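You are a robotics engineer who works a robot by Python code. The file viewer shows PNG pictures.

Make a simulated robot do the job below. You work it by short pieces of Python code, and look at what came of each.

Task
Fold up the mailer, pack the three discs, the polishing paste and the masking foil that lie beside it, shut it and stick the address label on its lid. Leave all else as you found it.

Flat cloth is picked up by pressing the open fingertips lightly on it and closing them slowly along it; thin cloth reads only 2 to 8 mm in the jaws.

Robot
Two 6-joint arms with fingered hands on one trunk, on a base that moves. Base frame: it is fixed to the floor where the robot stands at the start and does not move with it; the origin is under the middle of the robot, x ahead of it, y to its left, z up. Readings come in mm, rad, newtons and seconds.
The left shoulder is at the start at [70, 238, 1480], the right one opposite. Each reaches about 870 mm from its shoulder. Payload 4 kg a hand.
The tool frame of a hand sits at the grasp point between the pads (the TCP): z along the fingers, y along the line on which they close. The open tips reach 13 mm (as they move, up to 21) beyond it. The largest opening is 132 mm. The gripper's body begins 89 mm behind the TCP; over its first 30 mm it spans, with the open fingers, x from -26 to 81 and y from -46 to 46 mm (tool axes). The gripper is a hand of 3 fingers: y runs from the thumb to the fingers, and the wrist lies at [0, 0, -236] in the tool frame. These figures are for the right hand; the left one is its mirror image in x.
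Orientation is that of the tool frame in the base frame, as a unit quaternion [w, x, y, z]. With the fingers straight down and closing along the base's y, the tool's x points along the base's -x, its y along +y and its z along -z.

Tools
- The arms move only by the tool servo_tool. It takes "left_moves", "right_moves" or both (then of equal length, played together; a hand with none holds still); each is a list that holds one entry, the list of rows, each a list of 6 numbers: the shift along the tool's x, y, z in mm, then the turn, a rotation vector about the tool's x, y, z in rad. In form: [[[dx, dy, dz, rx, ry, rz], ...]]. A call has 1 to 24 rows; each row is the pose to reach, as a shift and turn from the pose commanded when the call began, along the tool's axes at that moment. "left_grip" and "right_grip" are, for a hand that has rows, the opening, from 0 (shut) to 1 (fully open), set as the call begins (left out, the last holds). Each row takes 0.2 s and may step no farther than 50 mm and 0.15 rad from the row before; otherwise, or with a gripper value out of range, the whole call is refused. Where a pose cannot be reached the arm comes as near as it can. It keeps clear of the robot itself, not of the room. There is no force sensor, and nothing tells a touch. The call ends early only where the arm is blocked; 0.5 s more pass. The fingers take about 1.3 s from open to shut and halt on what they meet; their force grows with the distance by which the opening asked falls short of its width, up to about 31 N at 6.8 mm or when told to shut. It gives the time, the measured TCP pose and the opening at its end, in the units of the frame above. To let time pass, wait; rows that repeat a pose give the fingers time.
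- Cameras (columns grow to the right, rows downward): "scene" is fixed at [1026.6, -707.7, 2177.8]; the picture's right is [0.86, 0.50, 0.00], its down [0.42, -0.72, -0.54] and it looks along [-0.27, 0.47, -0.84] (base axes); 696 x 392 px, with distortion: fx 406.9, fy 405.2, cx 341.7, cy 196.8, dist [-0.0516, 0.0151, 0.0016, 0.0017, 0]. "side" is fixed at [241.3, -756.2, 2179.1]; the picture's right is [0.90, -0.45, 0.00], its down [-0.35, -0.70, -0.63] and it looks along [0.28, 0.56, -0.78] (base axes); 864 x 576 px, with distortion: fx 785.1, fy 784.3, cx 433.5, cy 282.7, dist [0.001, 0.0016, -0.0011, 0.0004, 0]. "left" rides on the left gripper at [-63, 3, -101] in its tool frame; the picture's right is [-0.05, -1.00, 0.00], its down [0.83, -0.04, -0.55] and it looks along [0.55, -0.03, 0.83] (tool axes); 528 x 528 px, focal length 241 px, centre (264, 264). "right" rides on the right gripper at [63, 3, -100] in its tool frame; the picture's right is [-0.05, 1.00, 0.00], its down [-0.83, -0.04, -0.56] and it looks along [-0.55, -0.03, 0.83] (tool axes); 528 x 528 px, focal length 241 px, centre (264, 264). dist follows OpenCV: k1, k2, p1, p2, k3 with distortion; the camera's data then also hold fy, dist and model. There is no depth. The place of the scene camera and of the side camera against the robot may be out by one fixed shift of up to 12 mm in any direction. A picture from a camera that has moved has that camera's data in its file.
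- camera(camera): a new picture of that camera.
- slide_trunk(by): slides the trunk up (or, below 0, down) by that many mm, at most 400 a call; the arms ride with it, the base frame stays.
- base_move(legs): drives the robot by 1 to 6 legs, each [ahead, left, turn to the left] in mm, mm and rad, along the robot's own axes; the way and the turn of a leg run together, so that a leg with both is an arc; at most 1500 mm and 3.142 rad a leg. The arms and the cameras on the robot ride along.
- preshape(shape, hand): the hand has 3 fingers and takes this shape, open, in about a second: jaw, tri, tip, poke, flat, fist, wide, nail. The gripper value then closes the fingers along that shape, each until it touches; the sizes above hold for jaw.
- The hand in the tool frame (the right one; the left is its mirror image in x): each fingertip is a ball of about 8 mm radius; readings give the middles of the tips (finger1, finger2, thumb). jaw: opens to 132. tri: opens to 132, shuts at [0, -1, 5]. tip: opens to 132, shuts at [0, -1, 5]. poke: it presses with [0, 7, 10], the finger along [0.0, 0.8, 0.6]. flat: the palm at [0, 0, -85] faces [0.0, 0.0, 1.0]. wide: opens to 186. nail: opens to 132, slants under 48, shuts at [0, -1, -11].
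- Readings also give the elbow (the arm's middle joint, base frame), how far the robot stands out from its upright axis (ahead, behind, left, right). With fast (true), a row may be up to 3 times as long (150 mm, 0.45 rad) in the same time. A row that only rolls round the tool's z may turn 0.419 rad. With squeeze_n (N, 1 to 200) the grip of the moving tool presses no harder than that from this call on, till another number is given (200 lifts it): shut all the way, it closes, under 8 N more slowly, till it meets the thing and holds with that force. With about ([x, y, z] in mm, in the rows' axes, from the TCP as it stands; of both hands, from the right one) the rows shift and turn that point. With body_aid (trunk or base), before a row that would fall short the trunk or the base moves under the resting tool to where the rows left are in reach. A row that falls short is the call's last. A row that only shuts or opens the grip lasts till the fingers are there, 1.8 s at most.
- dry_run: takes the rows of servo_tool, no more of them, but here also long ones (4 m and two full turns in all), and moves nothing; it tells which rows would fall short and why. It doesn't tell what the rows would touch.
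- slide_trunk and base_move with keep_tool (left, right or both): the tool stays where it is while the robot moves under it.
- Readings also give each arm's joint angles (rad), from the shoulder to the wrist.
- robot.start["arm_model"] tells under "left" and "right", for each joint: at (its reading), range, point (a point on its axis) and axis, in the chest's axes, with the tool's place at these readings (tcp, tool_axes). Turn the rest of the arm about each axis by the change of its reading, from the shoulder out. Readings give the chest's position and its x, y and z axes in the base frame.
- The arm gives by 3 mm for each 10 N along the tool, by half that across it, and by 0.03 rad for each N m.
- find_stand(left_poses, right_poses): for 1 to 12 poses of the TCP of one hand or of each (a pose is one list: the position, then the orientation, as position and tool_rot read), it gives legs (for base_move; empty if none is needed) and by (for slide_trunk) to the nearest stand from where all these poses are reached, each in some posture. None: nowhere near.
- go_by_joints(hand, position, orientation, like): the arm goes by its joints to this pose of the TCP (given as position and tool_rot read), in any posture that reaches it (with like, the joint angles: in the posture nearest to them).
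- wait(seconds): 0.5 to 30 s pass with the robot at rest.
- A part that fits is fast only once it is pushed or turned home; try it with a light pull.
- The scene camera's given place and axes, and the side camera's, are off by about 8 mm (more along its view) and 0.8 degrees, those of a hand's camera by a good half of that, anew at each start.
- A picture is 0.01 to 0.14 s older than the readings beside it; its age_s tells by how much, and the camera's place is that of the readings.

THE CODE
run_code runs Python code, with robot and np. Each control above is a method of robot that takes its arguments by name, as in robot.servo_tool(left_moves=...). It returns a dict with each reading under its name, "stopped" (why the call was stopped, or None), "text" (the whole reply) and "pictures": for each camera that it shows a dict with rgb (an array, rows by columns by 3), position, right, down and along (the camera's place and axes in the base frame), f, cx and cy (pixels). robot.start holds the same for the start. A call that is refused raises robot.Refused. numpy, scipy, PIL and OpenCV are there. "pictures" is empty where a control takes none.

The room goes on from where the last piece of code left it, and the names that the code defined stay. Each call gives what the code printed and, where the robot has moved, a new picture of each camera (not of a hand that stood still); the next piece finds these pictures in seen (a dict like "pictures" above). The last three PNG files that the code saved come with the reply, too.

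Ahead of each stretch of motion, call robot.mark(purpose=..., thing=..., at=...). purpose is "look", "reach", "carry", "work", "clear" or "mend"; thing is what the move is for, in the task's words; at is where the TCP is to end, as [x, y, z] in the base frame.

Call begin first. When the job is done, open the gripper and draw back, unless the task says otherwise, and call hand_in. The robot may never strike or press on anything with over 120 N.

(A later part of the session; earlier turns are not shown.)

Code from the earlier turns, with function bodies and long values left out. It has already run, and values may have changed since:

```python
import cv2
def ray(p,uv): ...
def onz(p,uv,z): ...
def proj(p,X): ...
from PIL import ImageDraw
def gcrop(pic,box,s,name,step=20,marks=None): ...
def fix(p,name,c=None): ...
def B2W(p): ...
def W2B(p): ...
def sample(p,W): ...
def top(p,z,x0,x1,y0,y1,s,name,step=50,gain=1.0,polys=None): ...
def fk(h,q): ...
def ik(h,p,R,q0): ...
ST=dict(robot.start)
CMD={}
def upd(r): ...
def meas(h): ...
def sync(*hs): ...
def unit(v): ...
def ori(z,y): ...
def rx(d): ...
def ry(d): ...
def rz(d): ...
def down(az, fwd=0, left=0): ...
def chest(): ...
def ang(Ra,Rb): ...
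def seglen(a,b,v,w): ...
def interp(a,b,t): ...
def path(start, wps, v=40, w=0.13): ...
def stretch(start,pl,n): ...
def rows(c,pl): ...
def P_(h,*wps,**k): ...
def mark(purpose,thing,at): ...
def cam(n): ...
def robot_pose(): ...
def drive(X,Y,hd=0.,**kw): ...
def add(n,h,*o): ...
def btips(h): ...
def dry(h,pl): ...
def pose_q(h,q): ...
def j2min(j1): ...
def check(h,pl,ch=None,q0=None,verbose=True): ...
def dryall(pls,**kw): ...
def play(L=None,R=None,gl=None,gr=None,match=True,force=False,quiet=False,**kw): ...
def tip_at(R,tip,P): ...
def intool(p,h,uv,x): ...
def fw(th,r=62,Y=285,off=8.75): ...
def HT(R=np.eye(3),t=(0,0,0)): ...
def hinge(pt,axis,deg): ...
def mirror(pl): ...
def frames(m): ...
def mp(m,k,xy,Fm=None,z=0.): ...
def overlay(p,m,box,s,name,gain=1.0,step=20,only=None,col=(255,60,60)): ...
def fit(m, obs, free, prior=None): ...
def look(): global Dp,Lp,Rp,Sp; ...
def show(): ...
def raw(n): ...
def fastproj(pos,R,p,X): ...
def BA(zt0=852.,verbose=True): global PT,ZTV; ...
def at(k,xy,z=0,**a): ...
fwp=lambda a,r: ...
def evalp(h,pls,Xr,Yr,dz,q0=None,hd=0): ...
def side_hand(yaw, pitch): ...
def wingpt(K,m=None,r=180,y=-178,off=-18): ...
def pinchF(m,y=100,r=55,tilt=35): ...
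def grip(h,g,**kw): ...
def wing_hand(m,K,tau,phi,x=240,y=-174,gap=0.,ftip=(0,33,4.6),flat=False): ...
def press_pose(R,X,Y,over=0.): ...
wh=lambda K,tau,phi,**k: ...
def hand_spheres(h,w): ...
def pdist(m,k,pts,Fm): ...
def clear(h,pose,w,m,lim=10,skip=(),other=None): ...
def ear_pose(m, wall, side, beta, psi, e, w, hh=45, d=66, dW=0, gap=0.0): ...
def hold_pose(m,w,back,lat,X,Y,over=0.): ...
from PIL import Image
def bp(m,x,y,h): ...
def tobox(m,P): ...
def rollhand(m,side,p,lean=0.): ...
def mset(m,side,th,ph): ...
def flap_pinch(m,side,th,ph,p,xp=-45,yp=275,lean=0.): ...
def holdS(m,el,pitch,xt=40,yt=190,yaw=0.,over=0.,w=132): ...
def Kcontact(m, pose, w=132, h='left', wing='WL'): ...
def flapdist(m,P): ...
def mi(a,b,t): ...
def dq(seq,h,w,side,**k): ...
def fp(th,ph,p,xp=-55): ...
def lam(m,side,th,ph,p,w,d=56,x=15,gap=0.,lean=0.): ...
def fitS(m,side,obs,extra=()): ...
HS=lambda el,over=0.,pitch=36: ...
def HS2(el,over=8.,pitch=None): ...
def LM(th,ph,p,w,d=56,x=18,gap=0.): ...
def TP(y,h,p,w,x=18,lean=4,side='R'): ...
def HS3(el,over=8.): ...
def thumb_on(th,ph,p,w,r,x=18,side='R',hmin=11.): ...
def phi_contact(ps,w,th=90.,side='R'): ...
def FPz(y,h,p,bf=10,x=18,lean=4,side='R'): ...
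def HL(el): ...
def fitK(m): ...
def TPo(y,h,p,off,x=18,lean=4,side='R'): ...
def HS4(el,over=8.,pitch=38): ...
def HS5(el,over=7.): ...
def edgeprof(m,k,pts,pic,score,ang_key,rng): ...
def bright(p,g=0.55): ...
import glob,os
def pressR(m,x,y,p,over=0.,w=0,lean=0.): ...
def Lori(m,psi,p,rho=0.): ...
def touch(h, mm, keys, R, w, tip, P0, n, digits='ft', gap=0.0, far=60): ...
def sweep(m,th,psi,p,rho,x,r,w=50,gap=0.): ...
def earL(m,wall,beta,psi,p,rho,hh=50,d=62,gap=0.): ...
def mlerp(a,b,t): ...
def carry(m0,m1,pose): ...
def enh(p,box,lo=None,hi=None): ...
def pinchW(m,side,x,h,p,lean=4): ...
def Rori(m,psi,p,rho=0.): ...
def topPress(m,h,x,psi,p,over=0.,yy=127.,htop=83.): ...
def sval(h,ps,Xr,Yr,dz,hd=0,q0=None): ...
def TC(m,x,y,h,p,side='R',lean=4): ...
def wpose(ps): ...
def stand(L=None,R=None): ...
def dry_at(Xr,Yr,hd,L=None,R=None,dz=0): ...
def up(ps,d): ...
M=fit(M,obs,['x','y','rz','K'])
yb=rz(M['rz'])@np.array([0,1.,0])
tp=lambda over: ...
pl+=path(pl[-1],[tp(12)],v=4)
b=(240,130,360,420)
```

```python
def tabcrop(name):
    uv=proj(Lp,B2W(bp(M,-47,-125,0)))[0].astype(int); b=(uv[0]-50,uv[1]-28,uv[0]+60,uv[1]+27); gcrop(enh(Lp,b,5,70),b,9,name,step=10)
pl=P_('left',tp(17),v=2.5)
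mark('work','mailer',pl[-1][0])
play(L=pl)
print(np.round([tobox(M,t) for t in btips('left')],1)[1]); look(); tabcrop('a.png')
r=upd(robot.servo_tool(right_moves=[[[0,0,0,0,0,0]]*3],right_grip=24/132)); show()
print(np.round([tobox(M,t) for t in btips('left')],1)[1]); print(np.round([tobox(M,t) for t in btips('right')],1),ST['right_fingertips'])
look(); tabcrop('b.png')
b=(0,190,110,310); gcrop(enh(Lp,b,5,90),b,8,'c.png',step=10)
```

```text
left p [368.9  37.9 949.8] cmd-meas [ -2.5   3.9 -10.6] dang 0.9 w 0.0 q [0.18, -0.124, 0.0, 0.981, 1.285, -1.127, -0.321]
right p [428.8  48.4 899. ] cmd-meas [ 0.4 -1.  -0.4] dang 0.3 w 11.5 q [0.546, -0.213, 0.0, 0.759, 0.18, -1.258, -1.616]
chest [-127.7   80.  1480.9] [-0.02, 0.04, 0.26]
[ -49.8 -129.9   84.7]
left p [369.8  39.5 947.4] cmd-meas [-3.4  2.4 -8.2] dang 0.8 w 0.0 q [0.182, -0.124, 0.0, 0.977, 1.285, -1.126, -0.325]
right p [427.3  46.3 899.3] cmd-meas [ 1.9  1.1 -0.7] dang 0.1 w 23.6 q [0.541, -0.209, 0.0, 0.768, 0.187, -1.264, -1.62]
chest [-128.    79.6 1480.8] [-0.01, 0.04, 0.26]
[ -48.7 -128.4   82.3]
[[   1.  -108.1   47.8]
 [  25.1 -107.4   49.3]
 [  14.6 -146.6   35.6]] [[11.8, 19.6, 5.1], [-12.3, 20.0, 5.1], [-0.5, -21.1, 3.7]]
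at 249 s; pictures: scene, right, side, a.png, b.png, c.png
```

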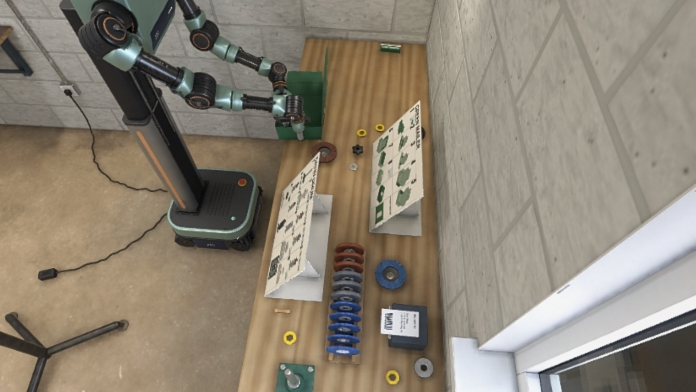

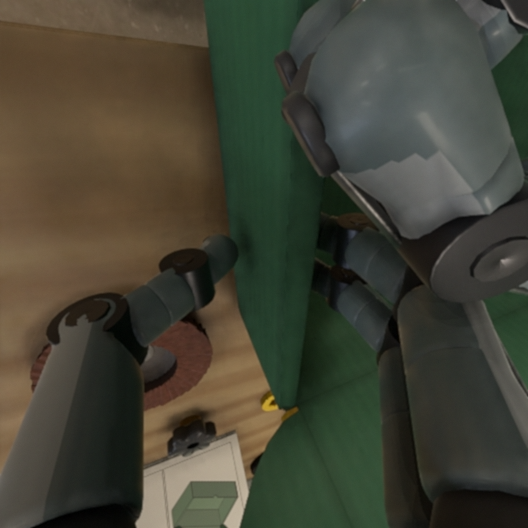

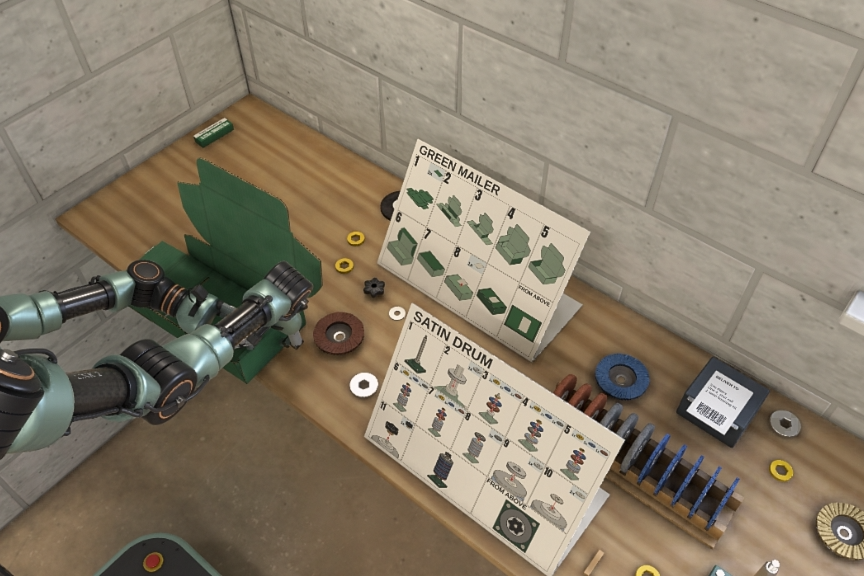

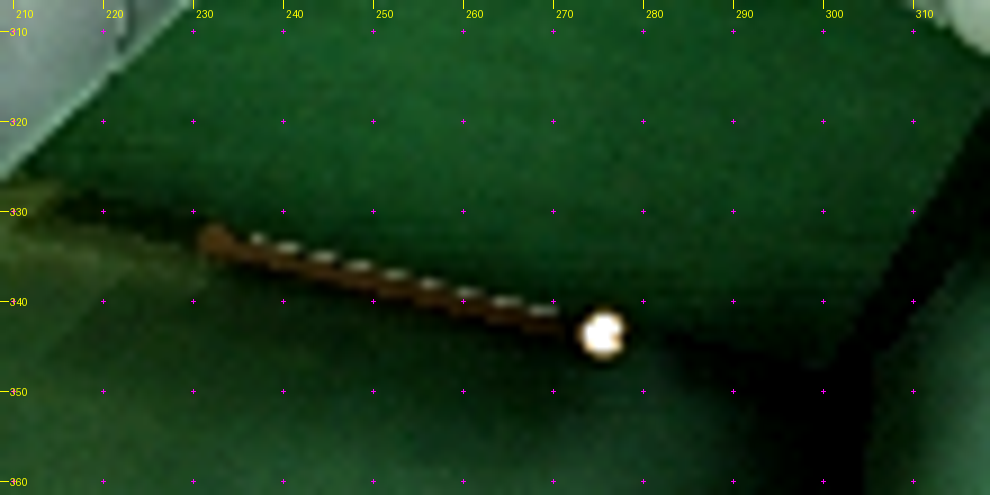

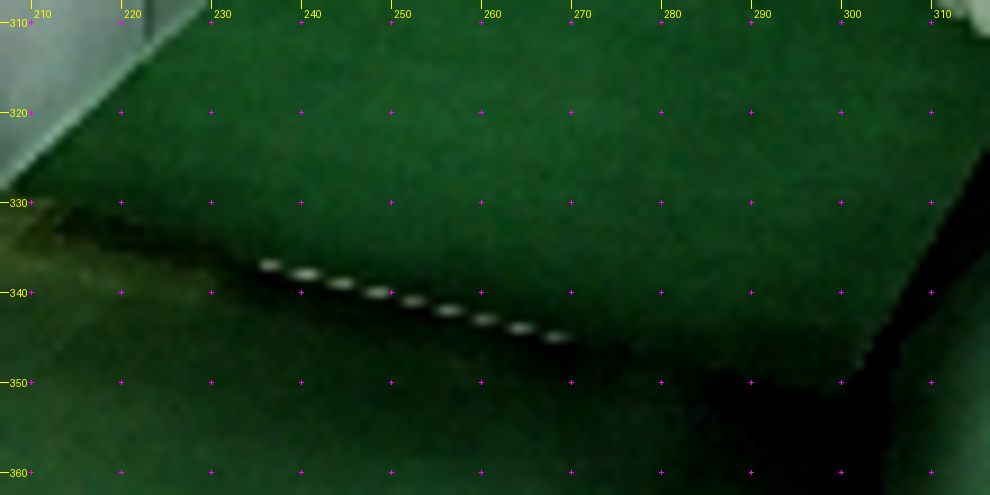

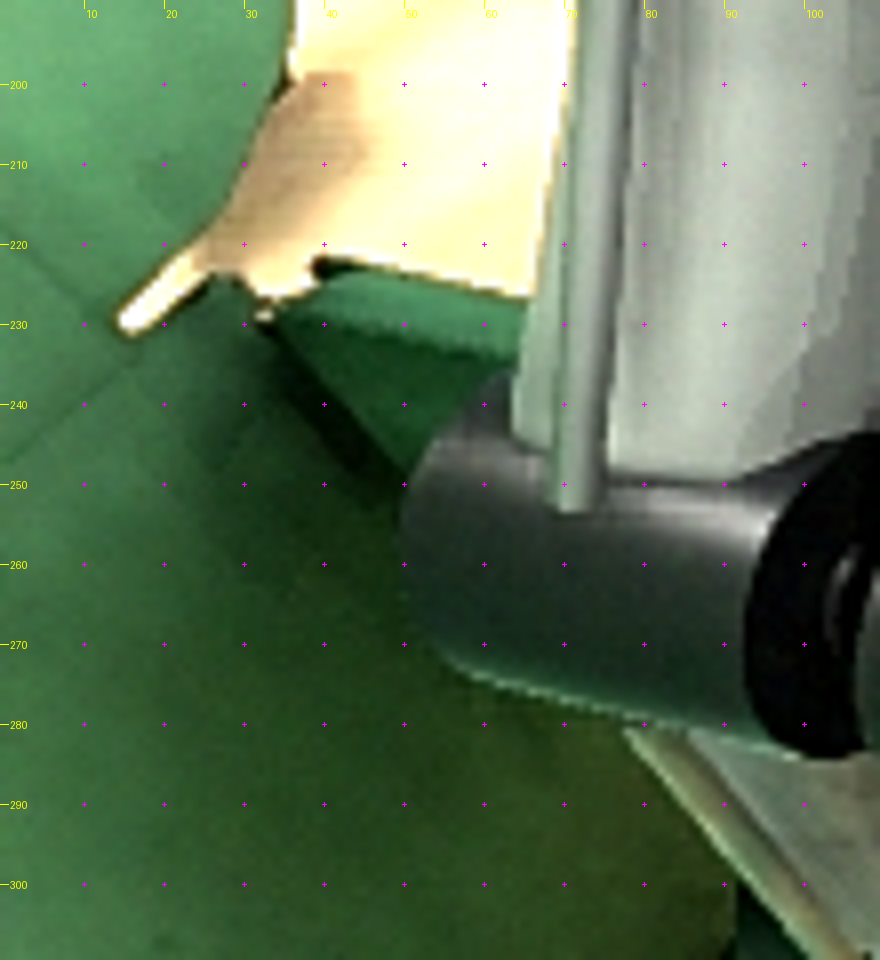

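```python
pl=P_('left',tp(5),v=4); pl+=path(pl[-1],[up(tp(-8),yb*6)],v=10)
mark('clear','mailer',pl[-1][0])
play(L=pl)
print(np.round([tobox(M,t) for t in btips('right')],1),ST['right_fingertips'])
look(); tabcrop('a.png')
gcrop(bright(Lp),(0,100,400,380),2.5,'b.png',step=20)
overlay(Dp,M,(90,150,330,390),4.2,'c.png',gain=1.6)
```

```text
left p [364.7  47.1 966. ] cmd-meas [ 1.2  0.7 -1.8] dang 0.1 w 0.0 q [0.124, -0.119, 0.0, 1.119, 1.237, -1.159, -0.23]
right p [429.2  45.3 899.4] cmd-meas [-0.   2.1 -0.8] dang 0.2 w 23.8 q [0.539, -0.209, 0.0, 0.777, 0.187, -1.269, -1.62]
chest [-125.6   80.2 1479. ] [-0.01, 0.13, 0.26]
[[   2.6 -107.8   48.2]
 [  26.4 -107.3   50.4]
 [  16.4 -147.7   35.7]] [[12.1, 21.1, 5.4], [-11.8, 21.5, 4.6], [-0.5, -21.1, 3.7]]
at 250 s; pictures: scene, left, side, a.png, b.png, c.png
```

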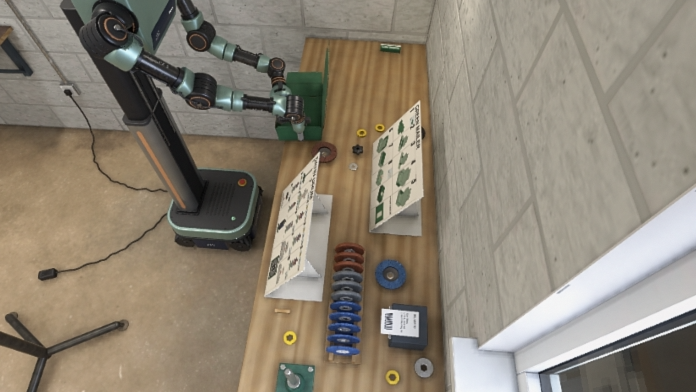

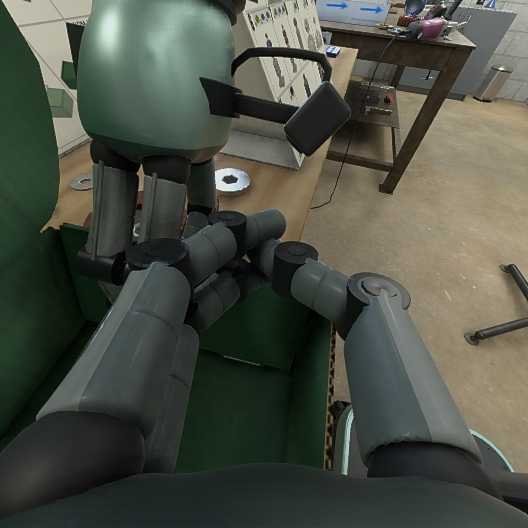

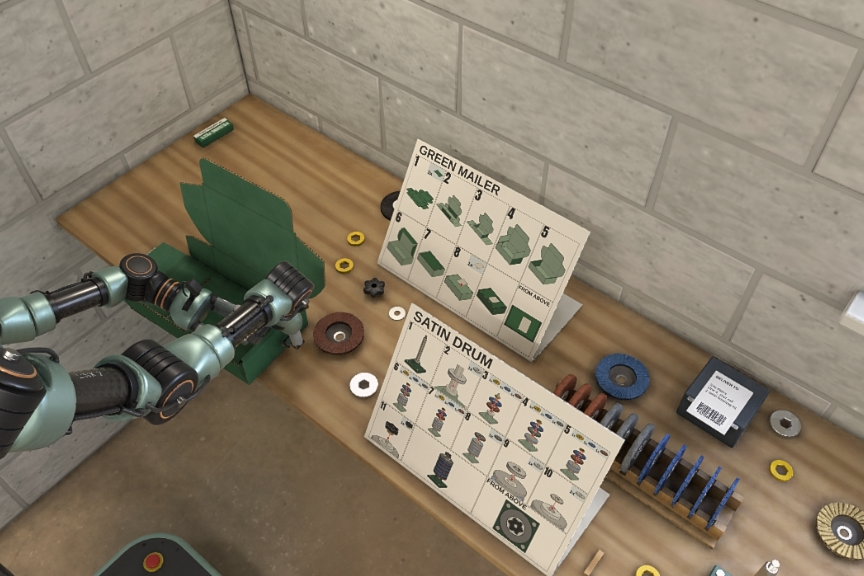

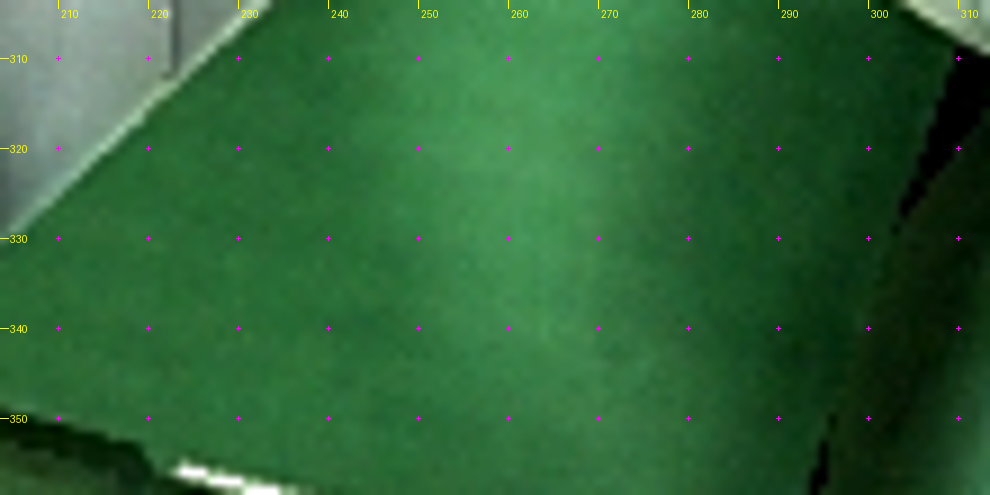

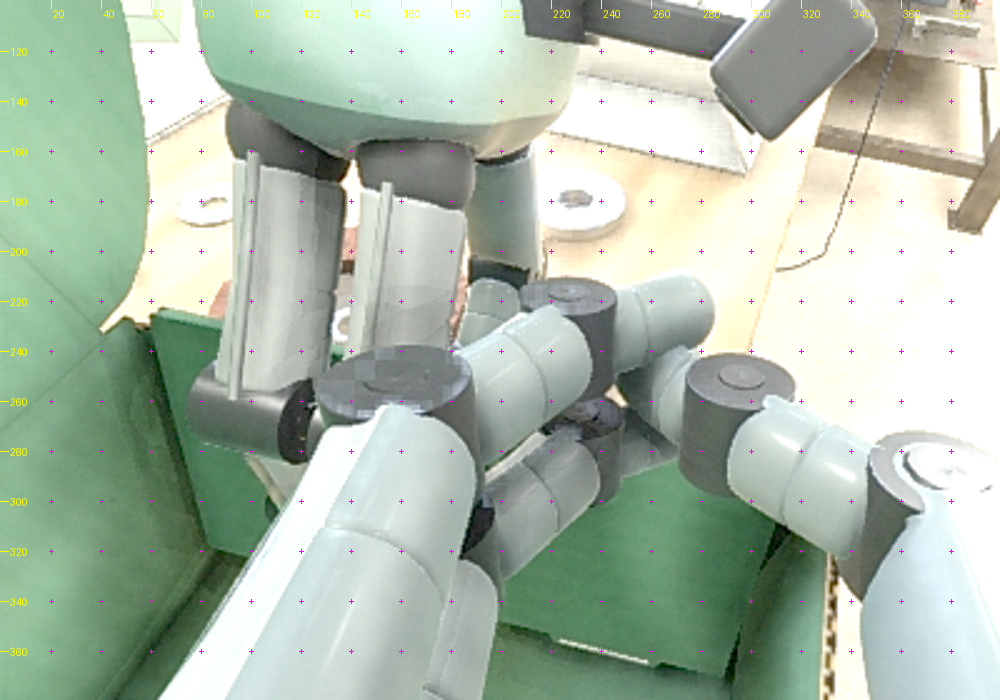

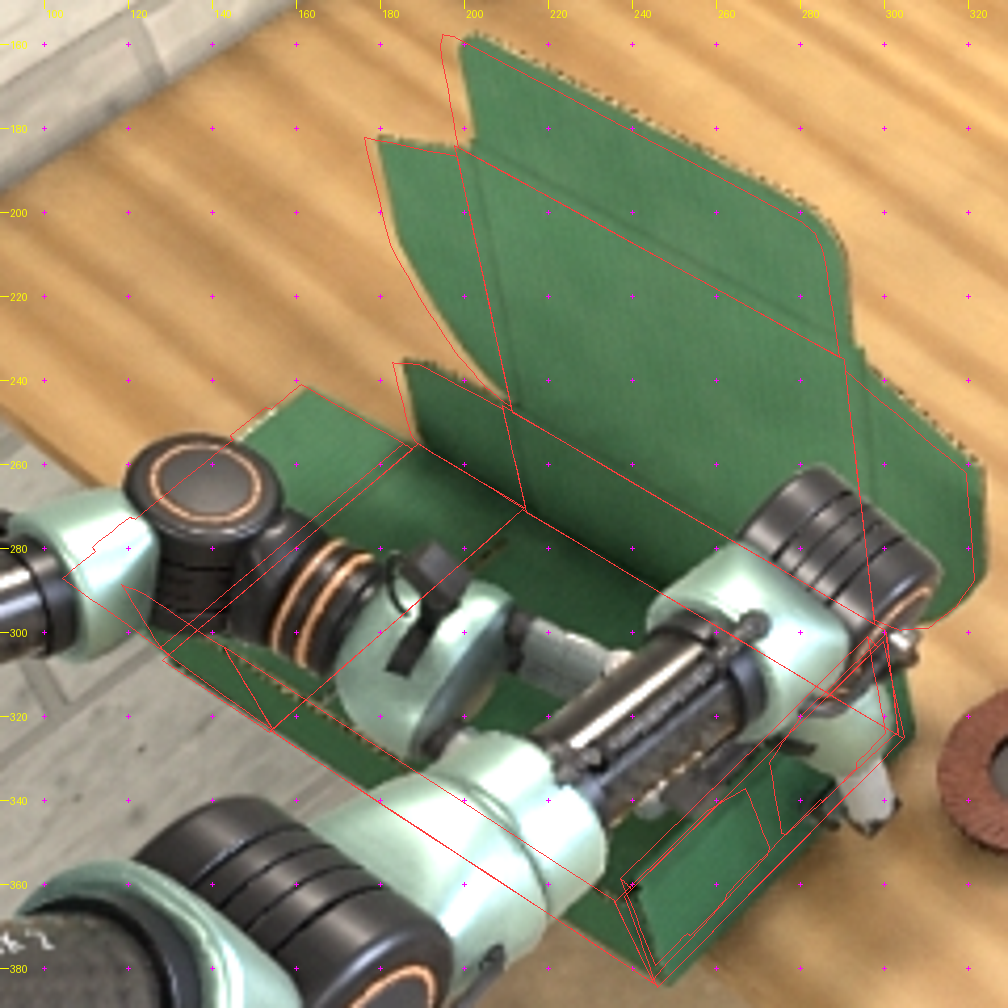

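```python
b=(200,335,305,385); gcrop(enh(Lp,b,5,110),b,10.5,'a.png',step=10)
b=(25,195,125,335); gcrop(enh(Lp,b,5,90),b,7.5,'b.png',step=10)
print('cam',tobox(M,W2B(Lp['position'])))
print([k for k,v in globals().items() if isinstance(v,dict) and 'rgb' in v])
print(sorted(glob.glob('*.png')))
```

```text
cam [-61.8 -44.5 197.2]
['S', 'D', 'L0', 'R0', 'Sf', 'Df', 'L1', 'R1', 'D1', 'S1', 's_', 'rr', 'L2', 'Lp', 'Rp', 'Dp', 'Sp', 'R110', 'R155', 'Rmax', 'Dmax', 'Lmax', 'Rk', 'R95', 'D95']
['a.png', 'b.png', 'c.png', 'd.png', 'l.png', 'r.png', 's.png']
at 250 s; pictures: a.png, b.png
```

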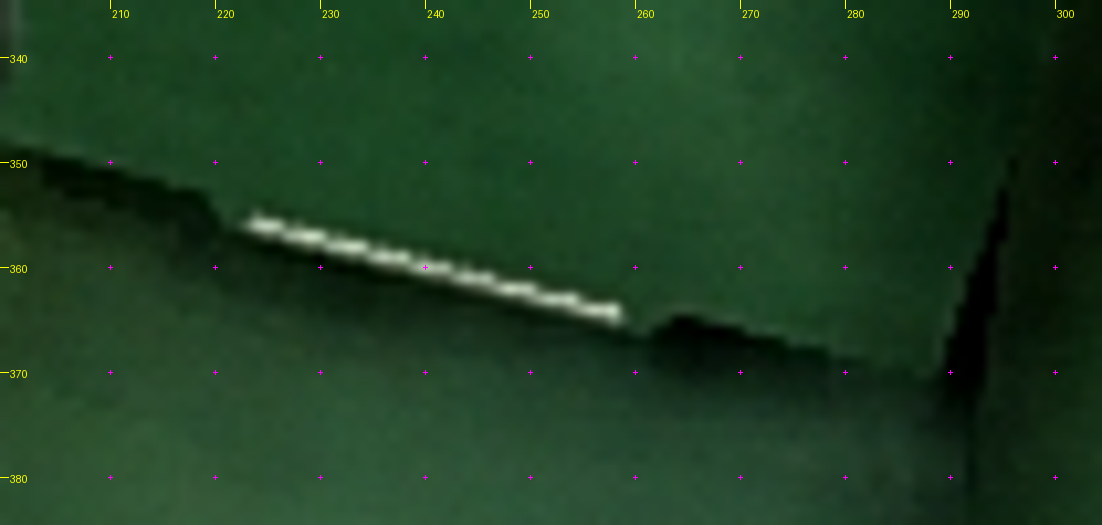

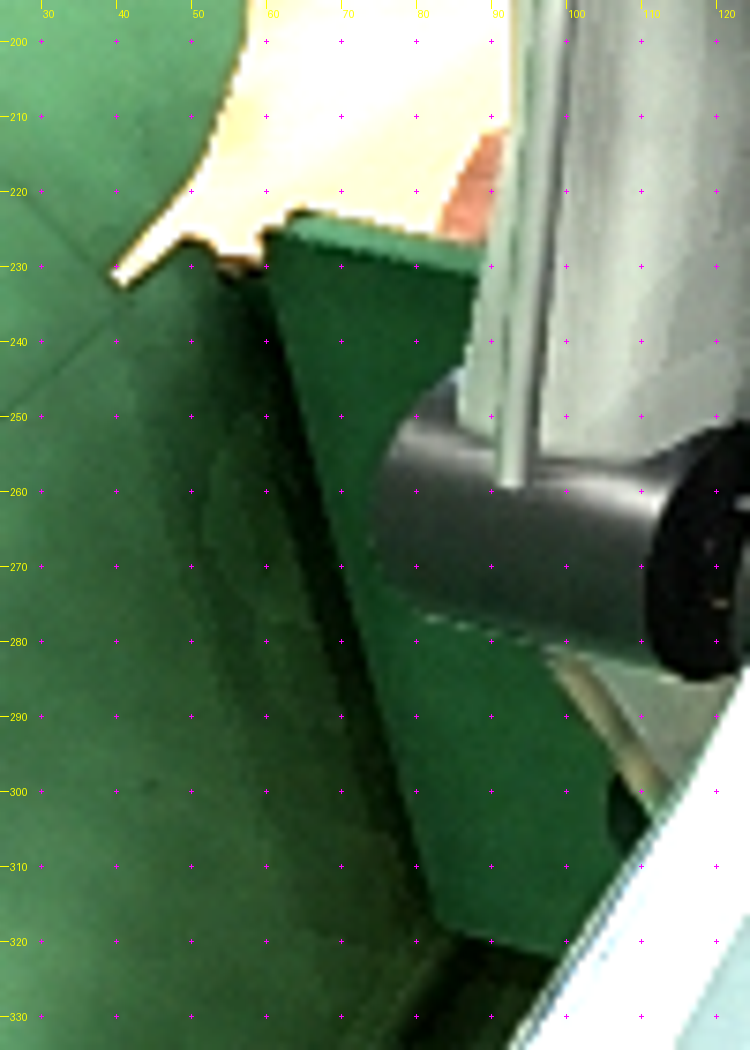

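```python
SAVE={'open160':(Lp,Rp,Dp)}
b=(255,380,320,435); gcrop(enh(Rp,b,10,150),b,15,'a.png',step=10)
b=(30,205,90,250); gcrop(enh(Lp,b,5,150),b,16,'b.png',step=10)
gcrop(bright(Rp),(0,0,528,528),1.8,'c.png',step=40)
```

```text
at 250 s; pictures: a.png, b.png, c.png
```

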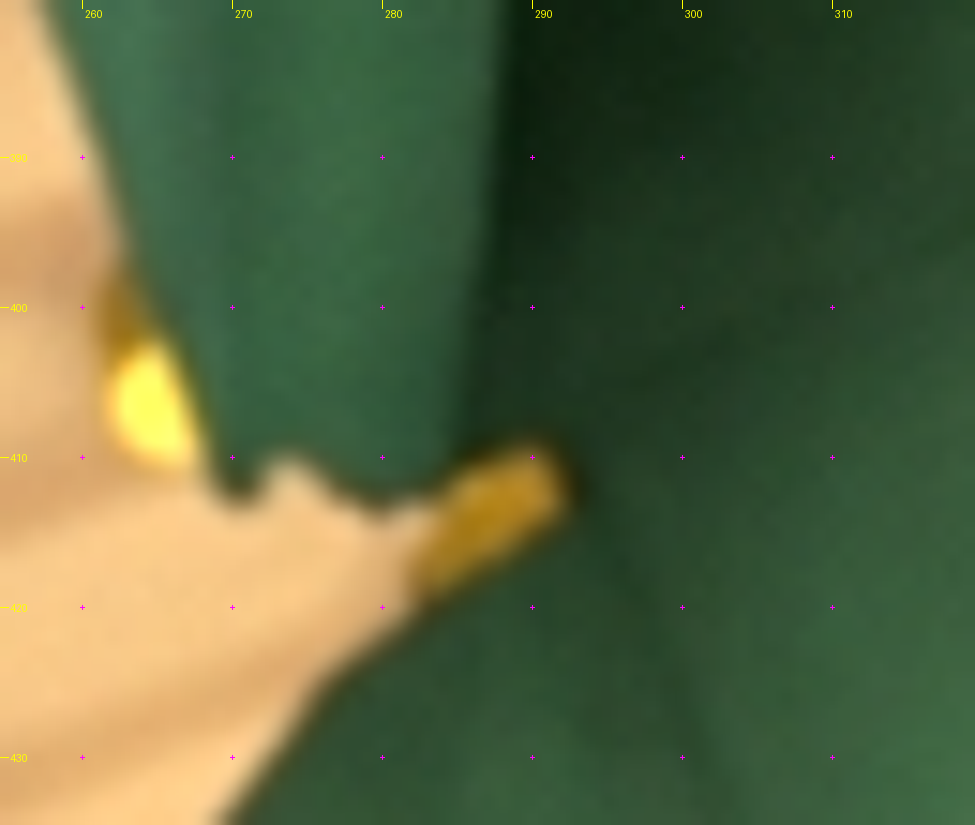

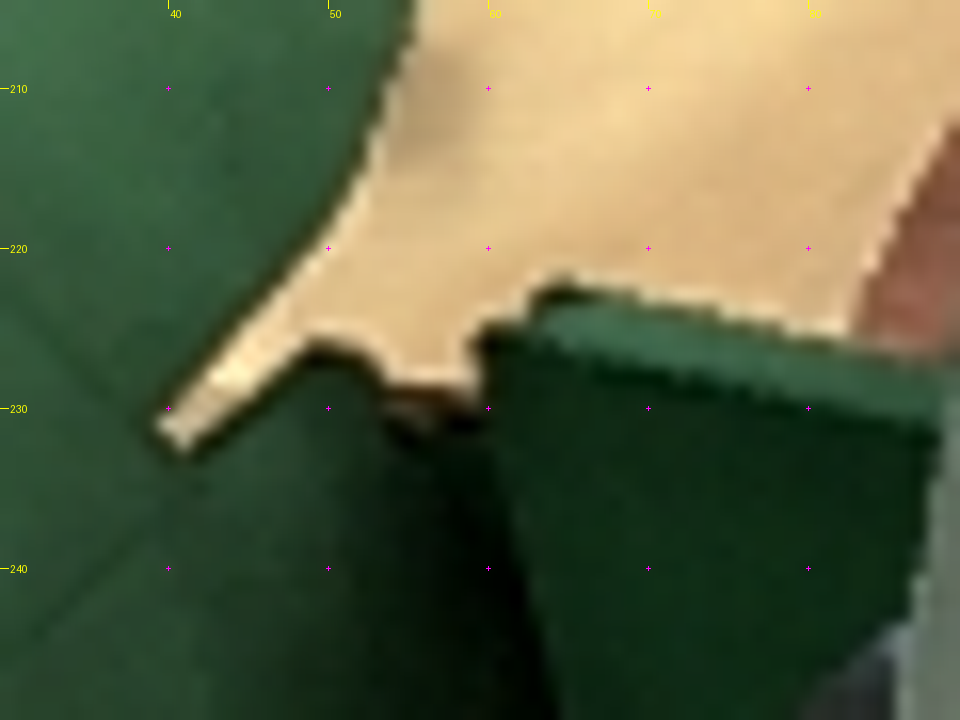

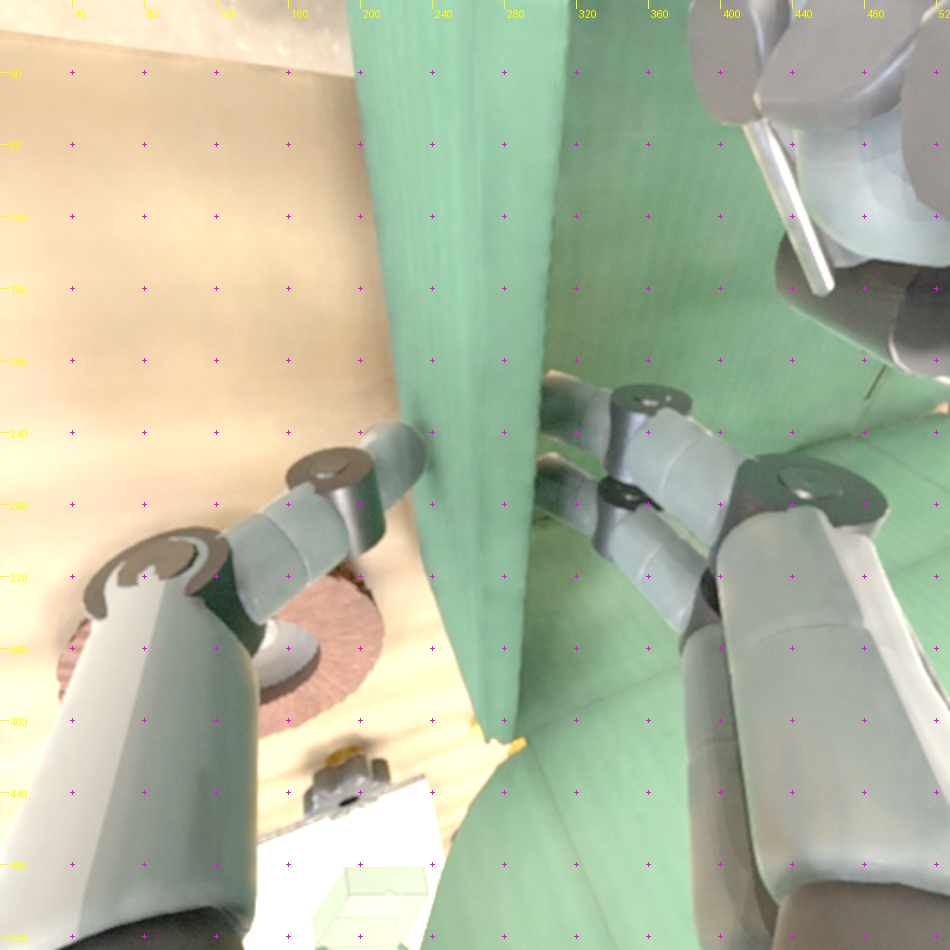

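```python
def yh_line(p,uv,uv2=None):
    o,v=ray(p,uv); return tobox(M,o),np.linalg.inv(frames(M)['base'])[:3,:3]@v
def tri2(a,b):
    A=np.zeros((3,3));c=np.zeros(3)
    for o,v in (a,b):
        v=v/np.linalg.norm(v); P=np.eye(3)-np.outer(v,v); A+=P; c+=P@o
    x=np.linalg.solve(A,c); return x,[round(float(np.linalg.norm(np.cross(x-o,v/np.linalg.norm(v)))),1) for o,v in (a,b)]
for nm,l,r in (('slit',(40,232),(291.5,410.5)),('peak',(63.5,222.3),(283.5,412.5)),('peak inner',(60,225.5),(283.5,412.5)),('walltop',(55,229),(270.5,412.5))):
    print(nm,tri2(yh_line(Lp,l),yh_line(Rp,r)))
# planes through camera and x-parallel lines: give y,h of the line
def yh(l,r):
    (o1,v1),(o2,v2)=yh_line(Lp,l),yh_line(Rp,r); t=np.linalg.solve(np.array([v1[1:],-v2[1:]]).T,o2[1:]-o1[1:]); return np.round(o1+v1*t[0],1),np.round(o2+v2*t[1],1)
print(yh((40,232),(291.5,410.5)),yh((63.5,222.3),(283.5,412.5)),yh((55,229),(270.5,412.5)))
for uv in [(82.5,319),(60,226),(289,371),(223,356),(258.5,364)]:
    o,v=yh_line(Lp,uv); 
    for xx in ([85] if uv[0]<100 else [-83] if uv[0]>280 else []): print(uv,np.round(o+v*(xx-o[0])/v[0],1))
```

```text
slit (array([50.6, 83.8, 78.5]), [1.5, 1.5])
peak (array([40.7, 70.8, 83.3]), [1.0, 1.0])
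peak inner (array([43.3, 73.1, 81.4]), [1.7, 1.7])
walltop (array([57.1, 75.2, 72.8]), [2.9, 2.9])
(array([46.8, 84.3, 79.2]), array([52.5, 84.3, 79.2])) (array([38.4, 71.3, 83.7]), array([42.2, 71.3, 83.7])) (array([50.6, 76.4, 73.8]), array([61.8, 76.4, 73.8]))
(82.5, 319) [ 85.  108.9 -58.1]
(60, 226) [85.  69.4 50.9]
(289, 371) [  -83.   -419.1 -1495.4]
at 250 s; pictures: none, as the robot has not moved
```

```python
def yh_line(p,uv):
    o,v=ray(p,uv); a=tobox(M,W2B(o)); return a,tobox(M,W2B(o+v*100))-a
def onzB(p,uv,z): return W2B(onz(p,uv,z))
for nm,l,r in (('slit',(40,232),(291.5,410.5)),('peak',(63.5,222.3),(283.5,412.5)),('peak inner',(60,225.5),(283.5,412.5)),('walltop',(55,229),(270.5,412.5))):
    print(nm,tri2(yh_line(Lp,l),yh_line(Rp,r)),yh(l,r))
for uv,xx in [((82.5,319),83),((60,226),85),((201,348.5),None)]:
    o,v=yh_line(Lp,uv)
    if xx: print(uv,np.round(o+v*(xx-o[0])/v[0],1))
print(onzB(Sp,(180,195),0))
```

```text
slit (array([ 101.1, -125.5,   78.5]), [1.5, 1.5]) (array([ 100.2, -124.7,   77.5]), array([ 107.9, -124.7,   77.5]))
peak (array([  86.8, -133.3,   83.3]), [1.0, 1.0]) (array([  86.4, -132.8,   82.5]), array([  91.7, -132.8,   82.5]))
peak inner (array([  90.1, -132.3,   81.4]), [1.7, 1.7]) (array([  89.4, -131.5,   80.1]), array([  98.6, -131.5,   80.1]))
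walltop (array([ 103.6, -136. ,   72.8]), [2.9, 2.9]) (array([ 103.4, -135.1,   69.8]), array([ 119.3, -135.1,   69.8]))
(82.5, 319) [ 83.  -95.5  16.4]
(60, 226) [  85.  -128.7   83.3]
[-441.1  227.9    0. ]
at 250 s; pictures: none, as the robot has not moved
```

```python
def section(pic,xx,yr,hr,s=20,name='a.png',lo=10,hi=150,m=None):
    m=m or M; Y,H=np.meshgrid(np.arange(yr[0],yr[1],1/s),np.arange(hr[1],hr[0],-1/s))
    P=np.c_[np.full(Y.size,xx),Y.ravel(),H.ravel(),np.ones(Y.size)]@frames(m)['base'].T
    uv=proj(pic,B2W(P[:,:3])).astype(np.float32)
    a=cv2.remap(pic['rgb'],uv[:,0].reshape(Y.shape),uv[:,1].reshape(Y.shape),cv2.INTER_CUBIC).astype(float)
    im=Image.fromarray((np.clip((a-lo*.6)/(hi*1.15-lo*.6),0,1)*255).astype(np.uint8)); d=ImageDraw.Draw(im)
    for y in range(int(np.ceil(yr[0]/5))*5,int(yr[1]),5):
        d.text(((y-yr[0])*s,2),str(y),fill=(255,255,0))
        for h in range(int(np.ceil(hr[0]/5))*5,int(hr[1]),5):
            x_,y_=(y-yr[0])*s,(hr[1]-h)*s; d.line([(x_-3,y_),(x_+3,y_)],fill=(255,0,255)); d.line([(x_,y_-3),(x_,y_+3)],fill=(255,0,255))
    for h in range(int(np.ceil(hr[0]/5))*5,int(hr[1]),5): d.text((2,(hr[1]-h)*s-5),str(h),fill=(255,255,0))
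    im.save(name)
section(Rp,84,(-155,-110),(55,95),20,'a.png')
section(Lp,84,(-155,-110),(55,95),20,'b.png')
```

```text
at 250 s; pictures: a.png, b.png
```

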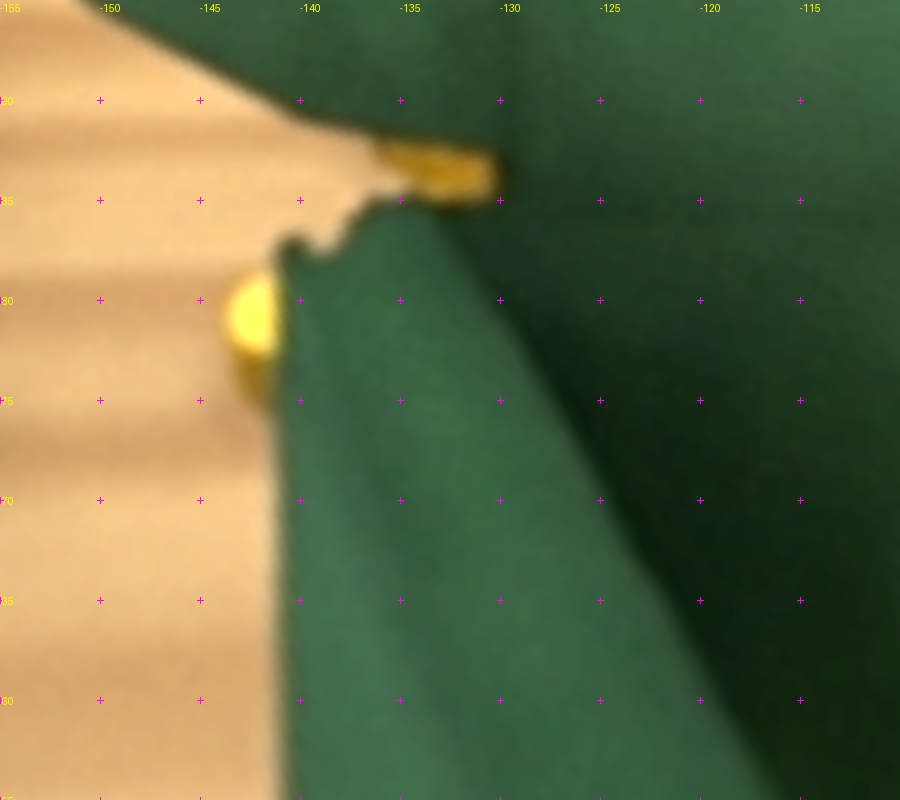

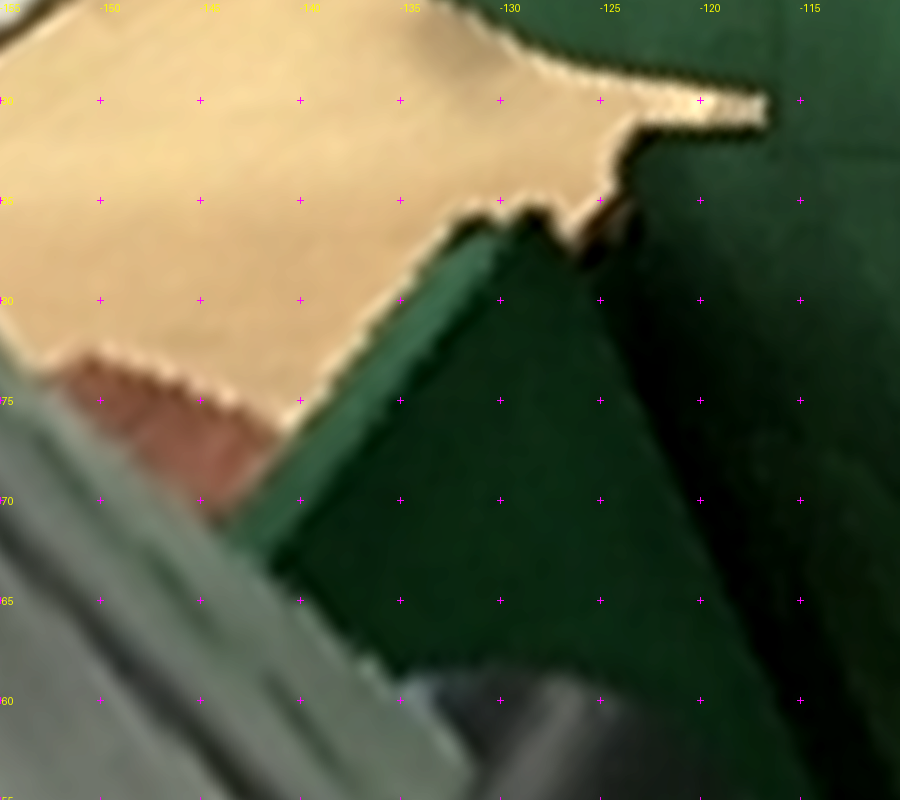

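```python
mark('mend','mailer',CMD['right'][0])
r=upd(robot.servo_tool(right_moves=[[[0,0,0,0,0,0]]*3],right_grip=11.5/132,squeeze_n=200)); show()
print(np.round([tobox(M,t) for t in btips('right')],1),ST['right_fingertips'])
look(); SAVE['light']=(Lp,Rp,Dp); tabcrop('c.png')
section(Rp,84,(-150,-110),(65,95),22,'a.png')
section(Lp,84,(-150,-110),(65,95),22,'b.png')
```

```text
left p [365.   46.9 965.7] cmd-meas [ 0.9  1.  -1.5] dang 0.1 w 0.0 q [0.124, -0.119, 0.0, 1.115, 1.239, -1.159, -0.232]
right p [428.6  45.7 900.4] cmd-meas [ 0.6  1.7 -1.8] dang 0.1 w 13.3 q [0.532, -0.211, 0.0, 0.789, 0.183, -1.274, -1.618]
chest [-125.1   80.1 1479. ] [-0.01, 0.15, 0.26]
[[   2.7 -117.5   47.2]
 [  25.9 -117.4   48.3]
 [  15.4 -136.7   41.7]] [[11.6, 10.8, 3.7], [-11.7, 10.6, 3.8], [-0.5, -9.5, 2.7]]
at 253 s; pictures: scene, right, side, c.png, a.png, b.png
```

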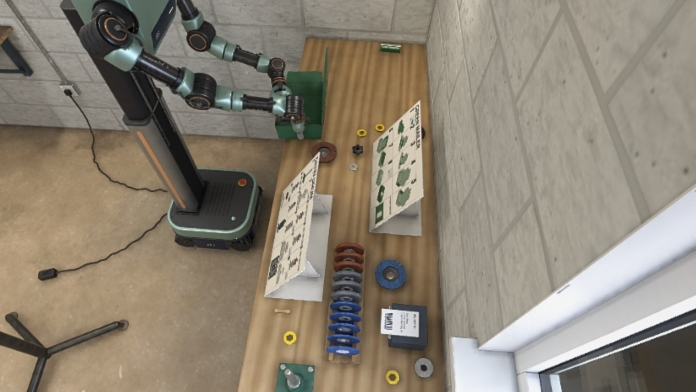

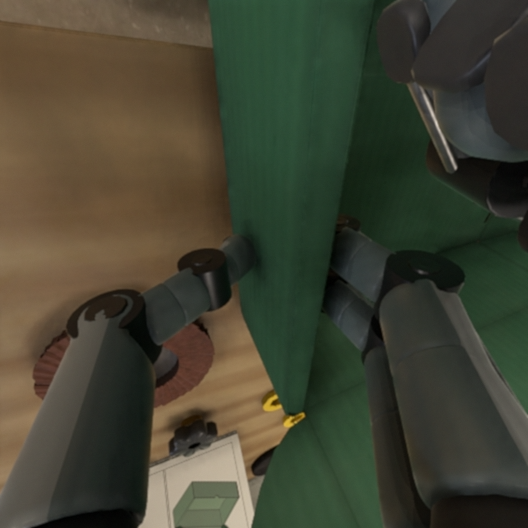

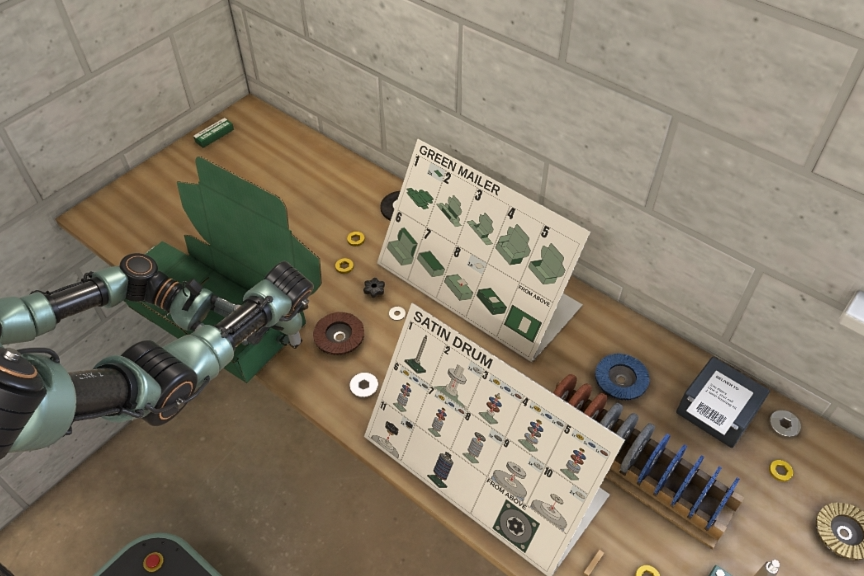

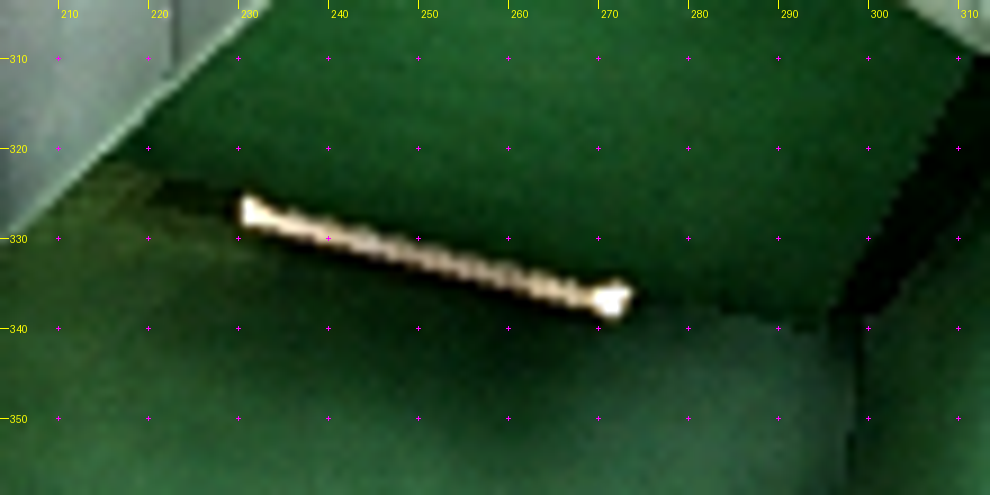

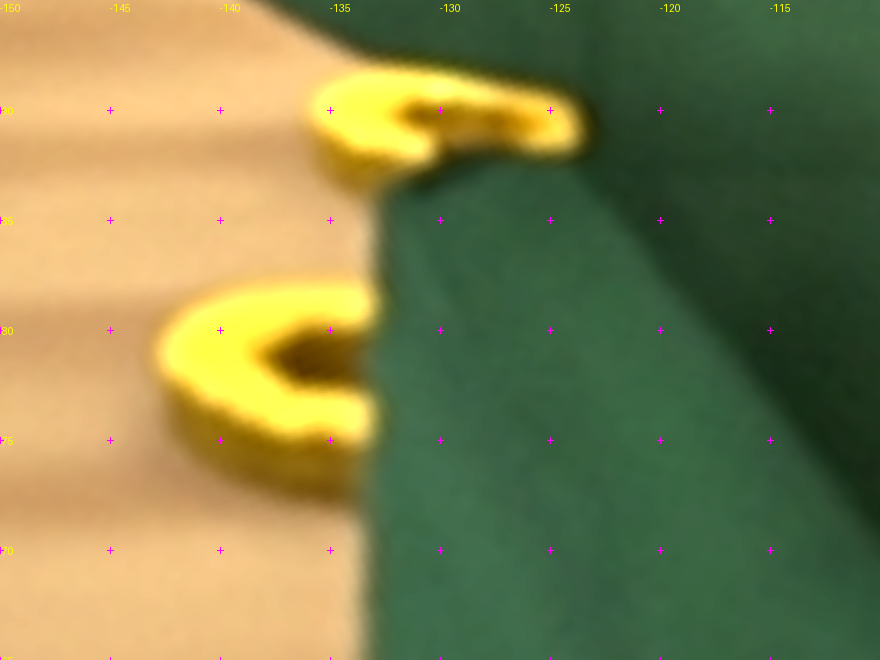

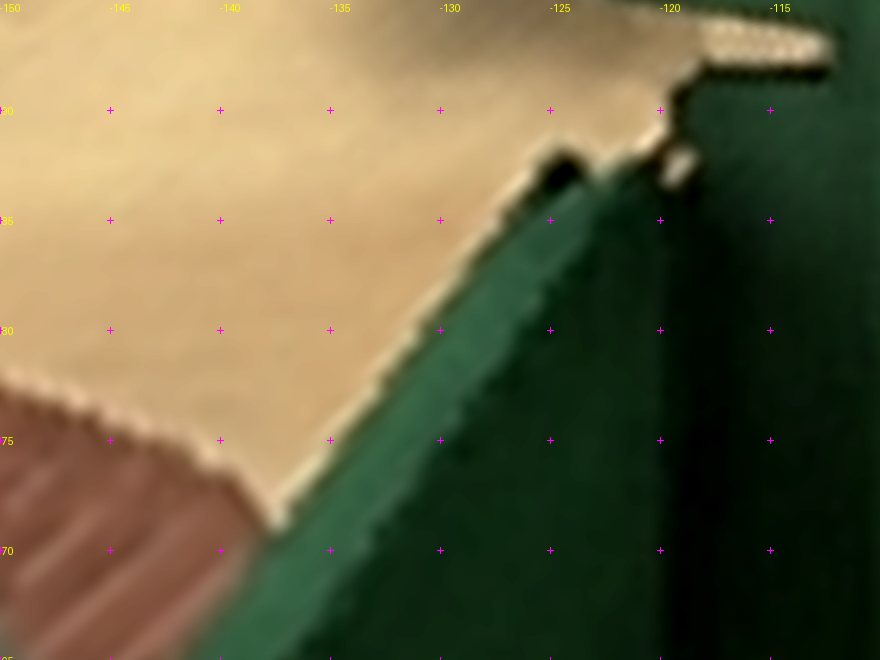

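```python
tp=lambda over,yy=124.: topPress(M,'left',-49,12,18,yy=yy,over=over)
pl=P_('left',tp(-3),v=8); pl+=path(pl[-1],[tp(9)],v=3)
plR=P_('right',up(CMD['right'],(0,0,-1.5)))
mark('work','mailer',tp(17)[0])
play(L=pl,R=plR)
print(np.round([tobox(M,t) for t in btips('left')],1)[1],np.round([tobox(M,t) for t in btips('right')],1)); look(); SAVE['p1']=(Lp,Rp,Dp)
section(Rp,84,(-150,-110),(65,95),22,'a.png')
play(L=P_('left',tp(17),v=3))
print(np.round([tobox(M,t) for t in btips('left')],1)[1],np.round([tobox(M,t) for t in btips('right')],1)); look(); SAVE['p2']=(Lp,Rp,Dp)
section(Rp,84,(-150,-110),(65,95),22,'b.png'); tabcrop('c.png')
```

```text
left p [366.9  44.5 952. ] cmd-meas [-0.8  0.3 -4.8] dang 0.4 w 0.0 q [0.161, -0.119, 0.0, 1.023, 1.272, -1.138, -0.295]
right p [428.4  47.1 898. ] cmd-meas [ 0.8  0.3 -0.9] dang 0.0 w 11.9 q [0.538, -0.209, 0.0, 0.771, 0.185, -1.262, -1.62]
chest [-127.    79.6 1478.2] [-0.01, 0.07, 0.26]
[ -53.2 -122.2   87.8] [[   2.  -114.4   44.6]
 [  26.3 -113.9   45.6]
 [  15.3 -140.2   35.6]]
left p [367.9  45.  949.2] cmd-meas [ -1.8  -0.2 -10. ] dang 1.0 w 0.0 q [0.178, -0.115, 0.0, 0.983, 1.293, -1.134, -0.321]
right p [427.4  47.3 898.3] cmd-meas [ 1.8  0.2 -1.2] dang 0.0 w 12.7 q [0.541, -0.209, 0.0, 0.764, 0.185, -1.26, -1.621]
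chest [-128.3   81.8 1478.5] [-0.04, 0.01, 0.27]
[ -53.2 -120.8   84.9] [[   1.  -111.8   44.4]
 [  25.3 -112.4   45.9]
 [  14.9 -141.2   36.3]]
at 256 s; pictures: scene, left, side, a.png, b.png, c.png
```

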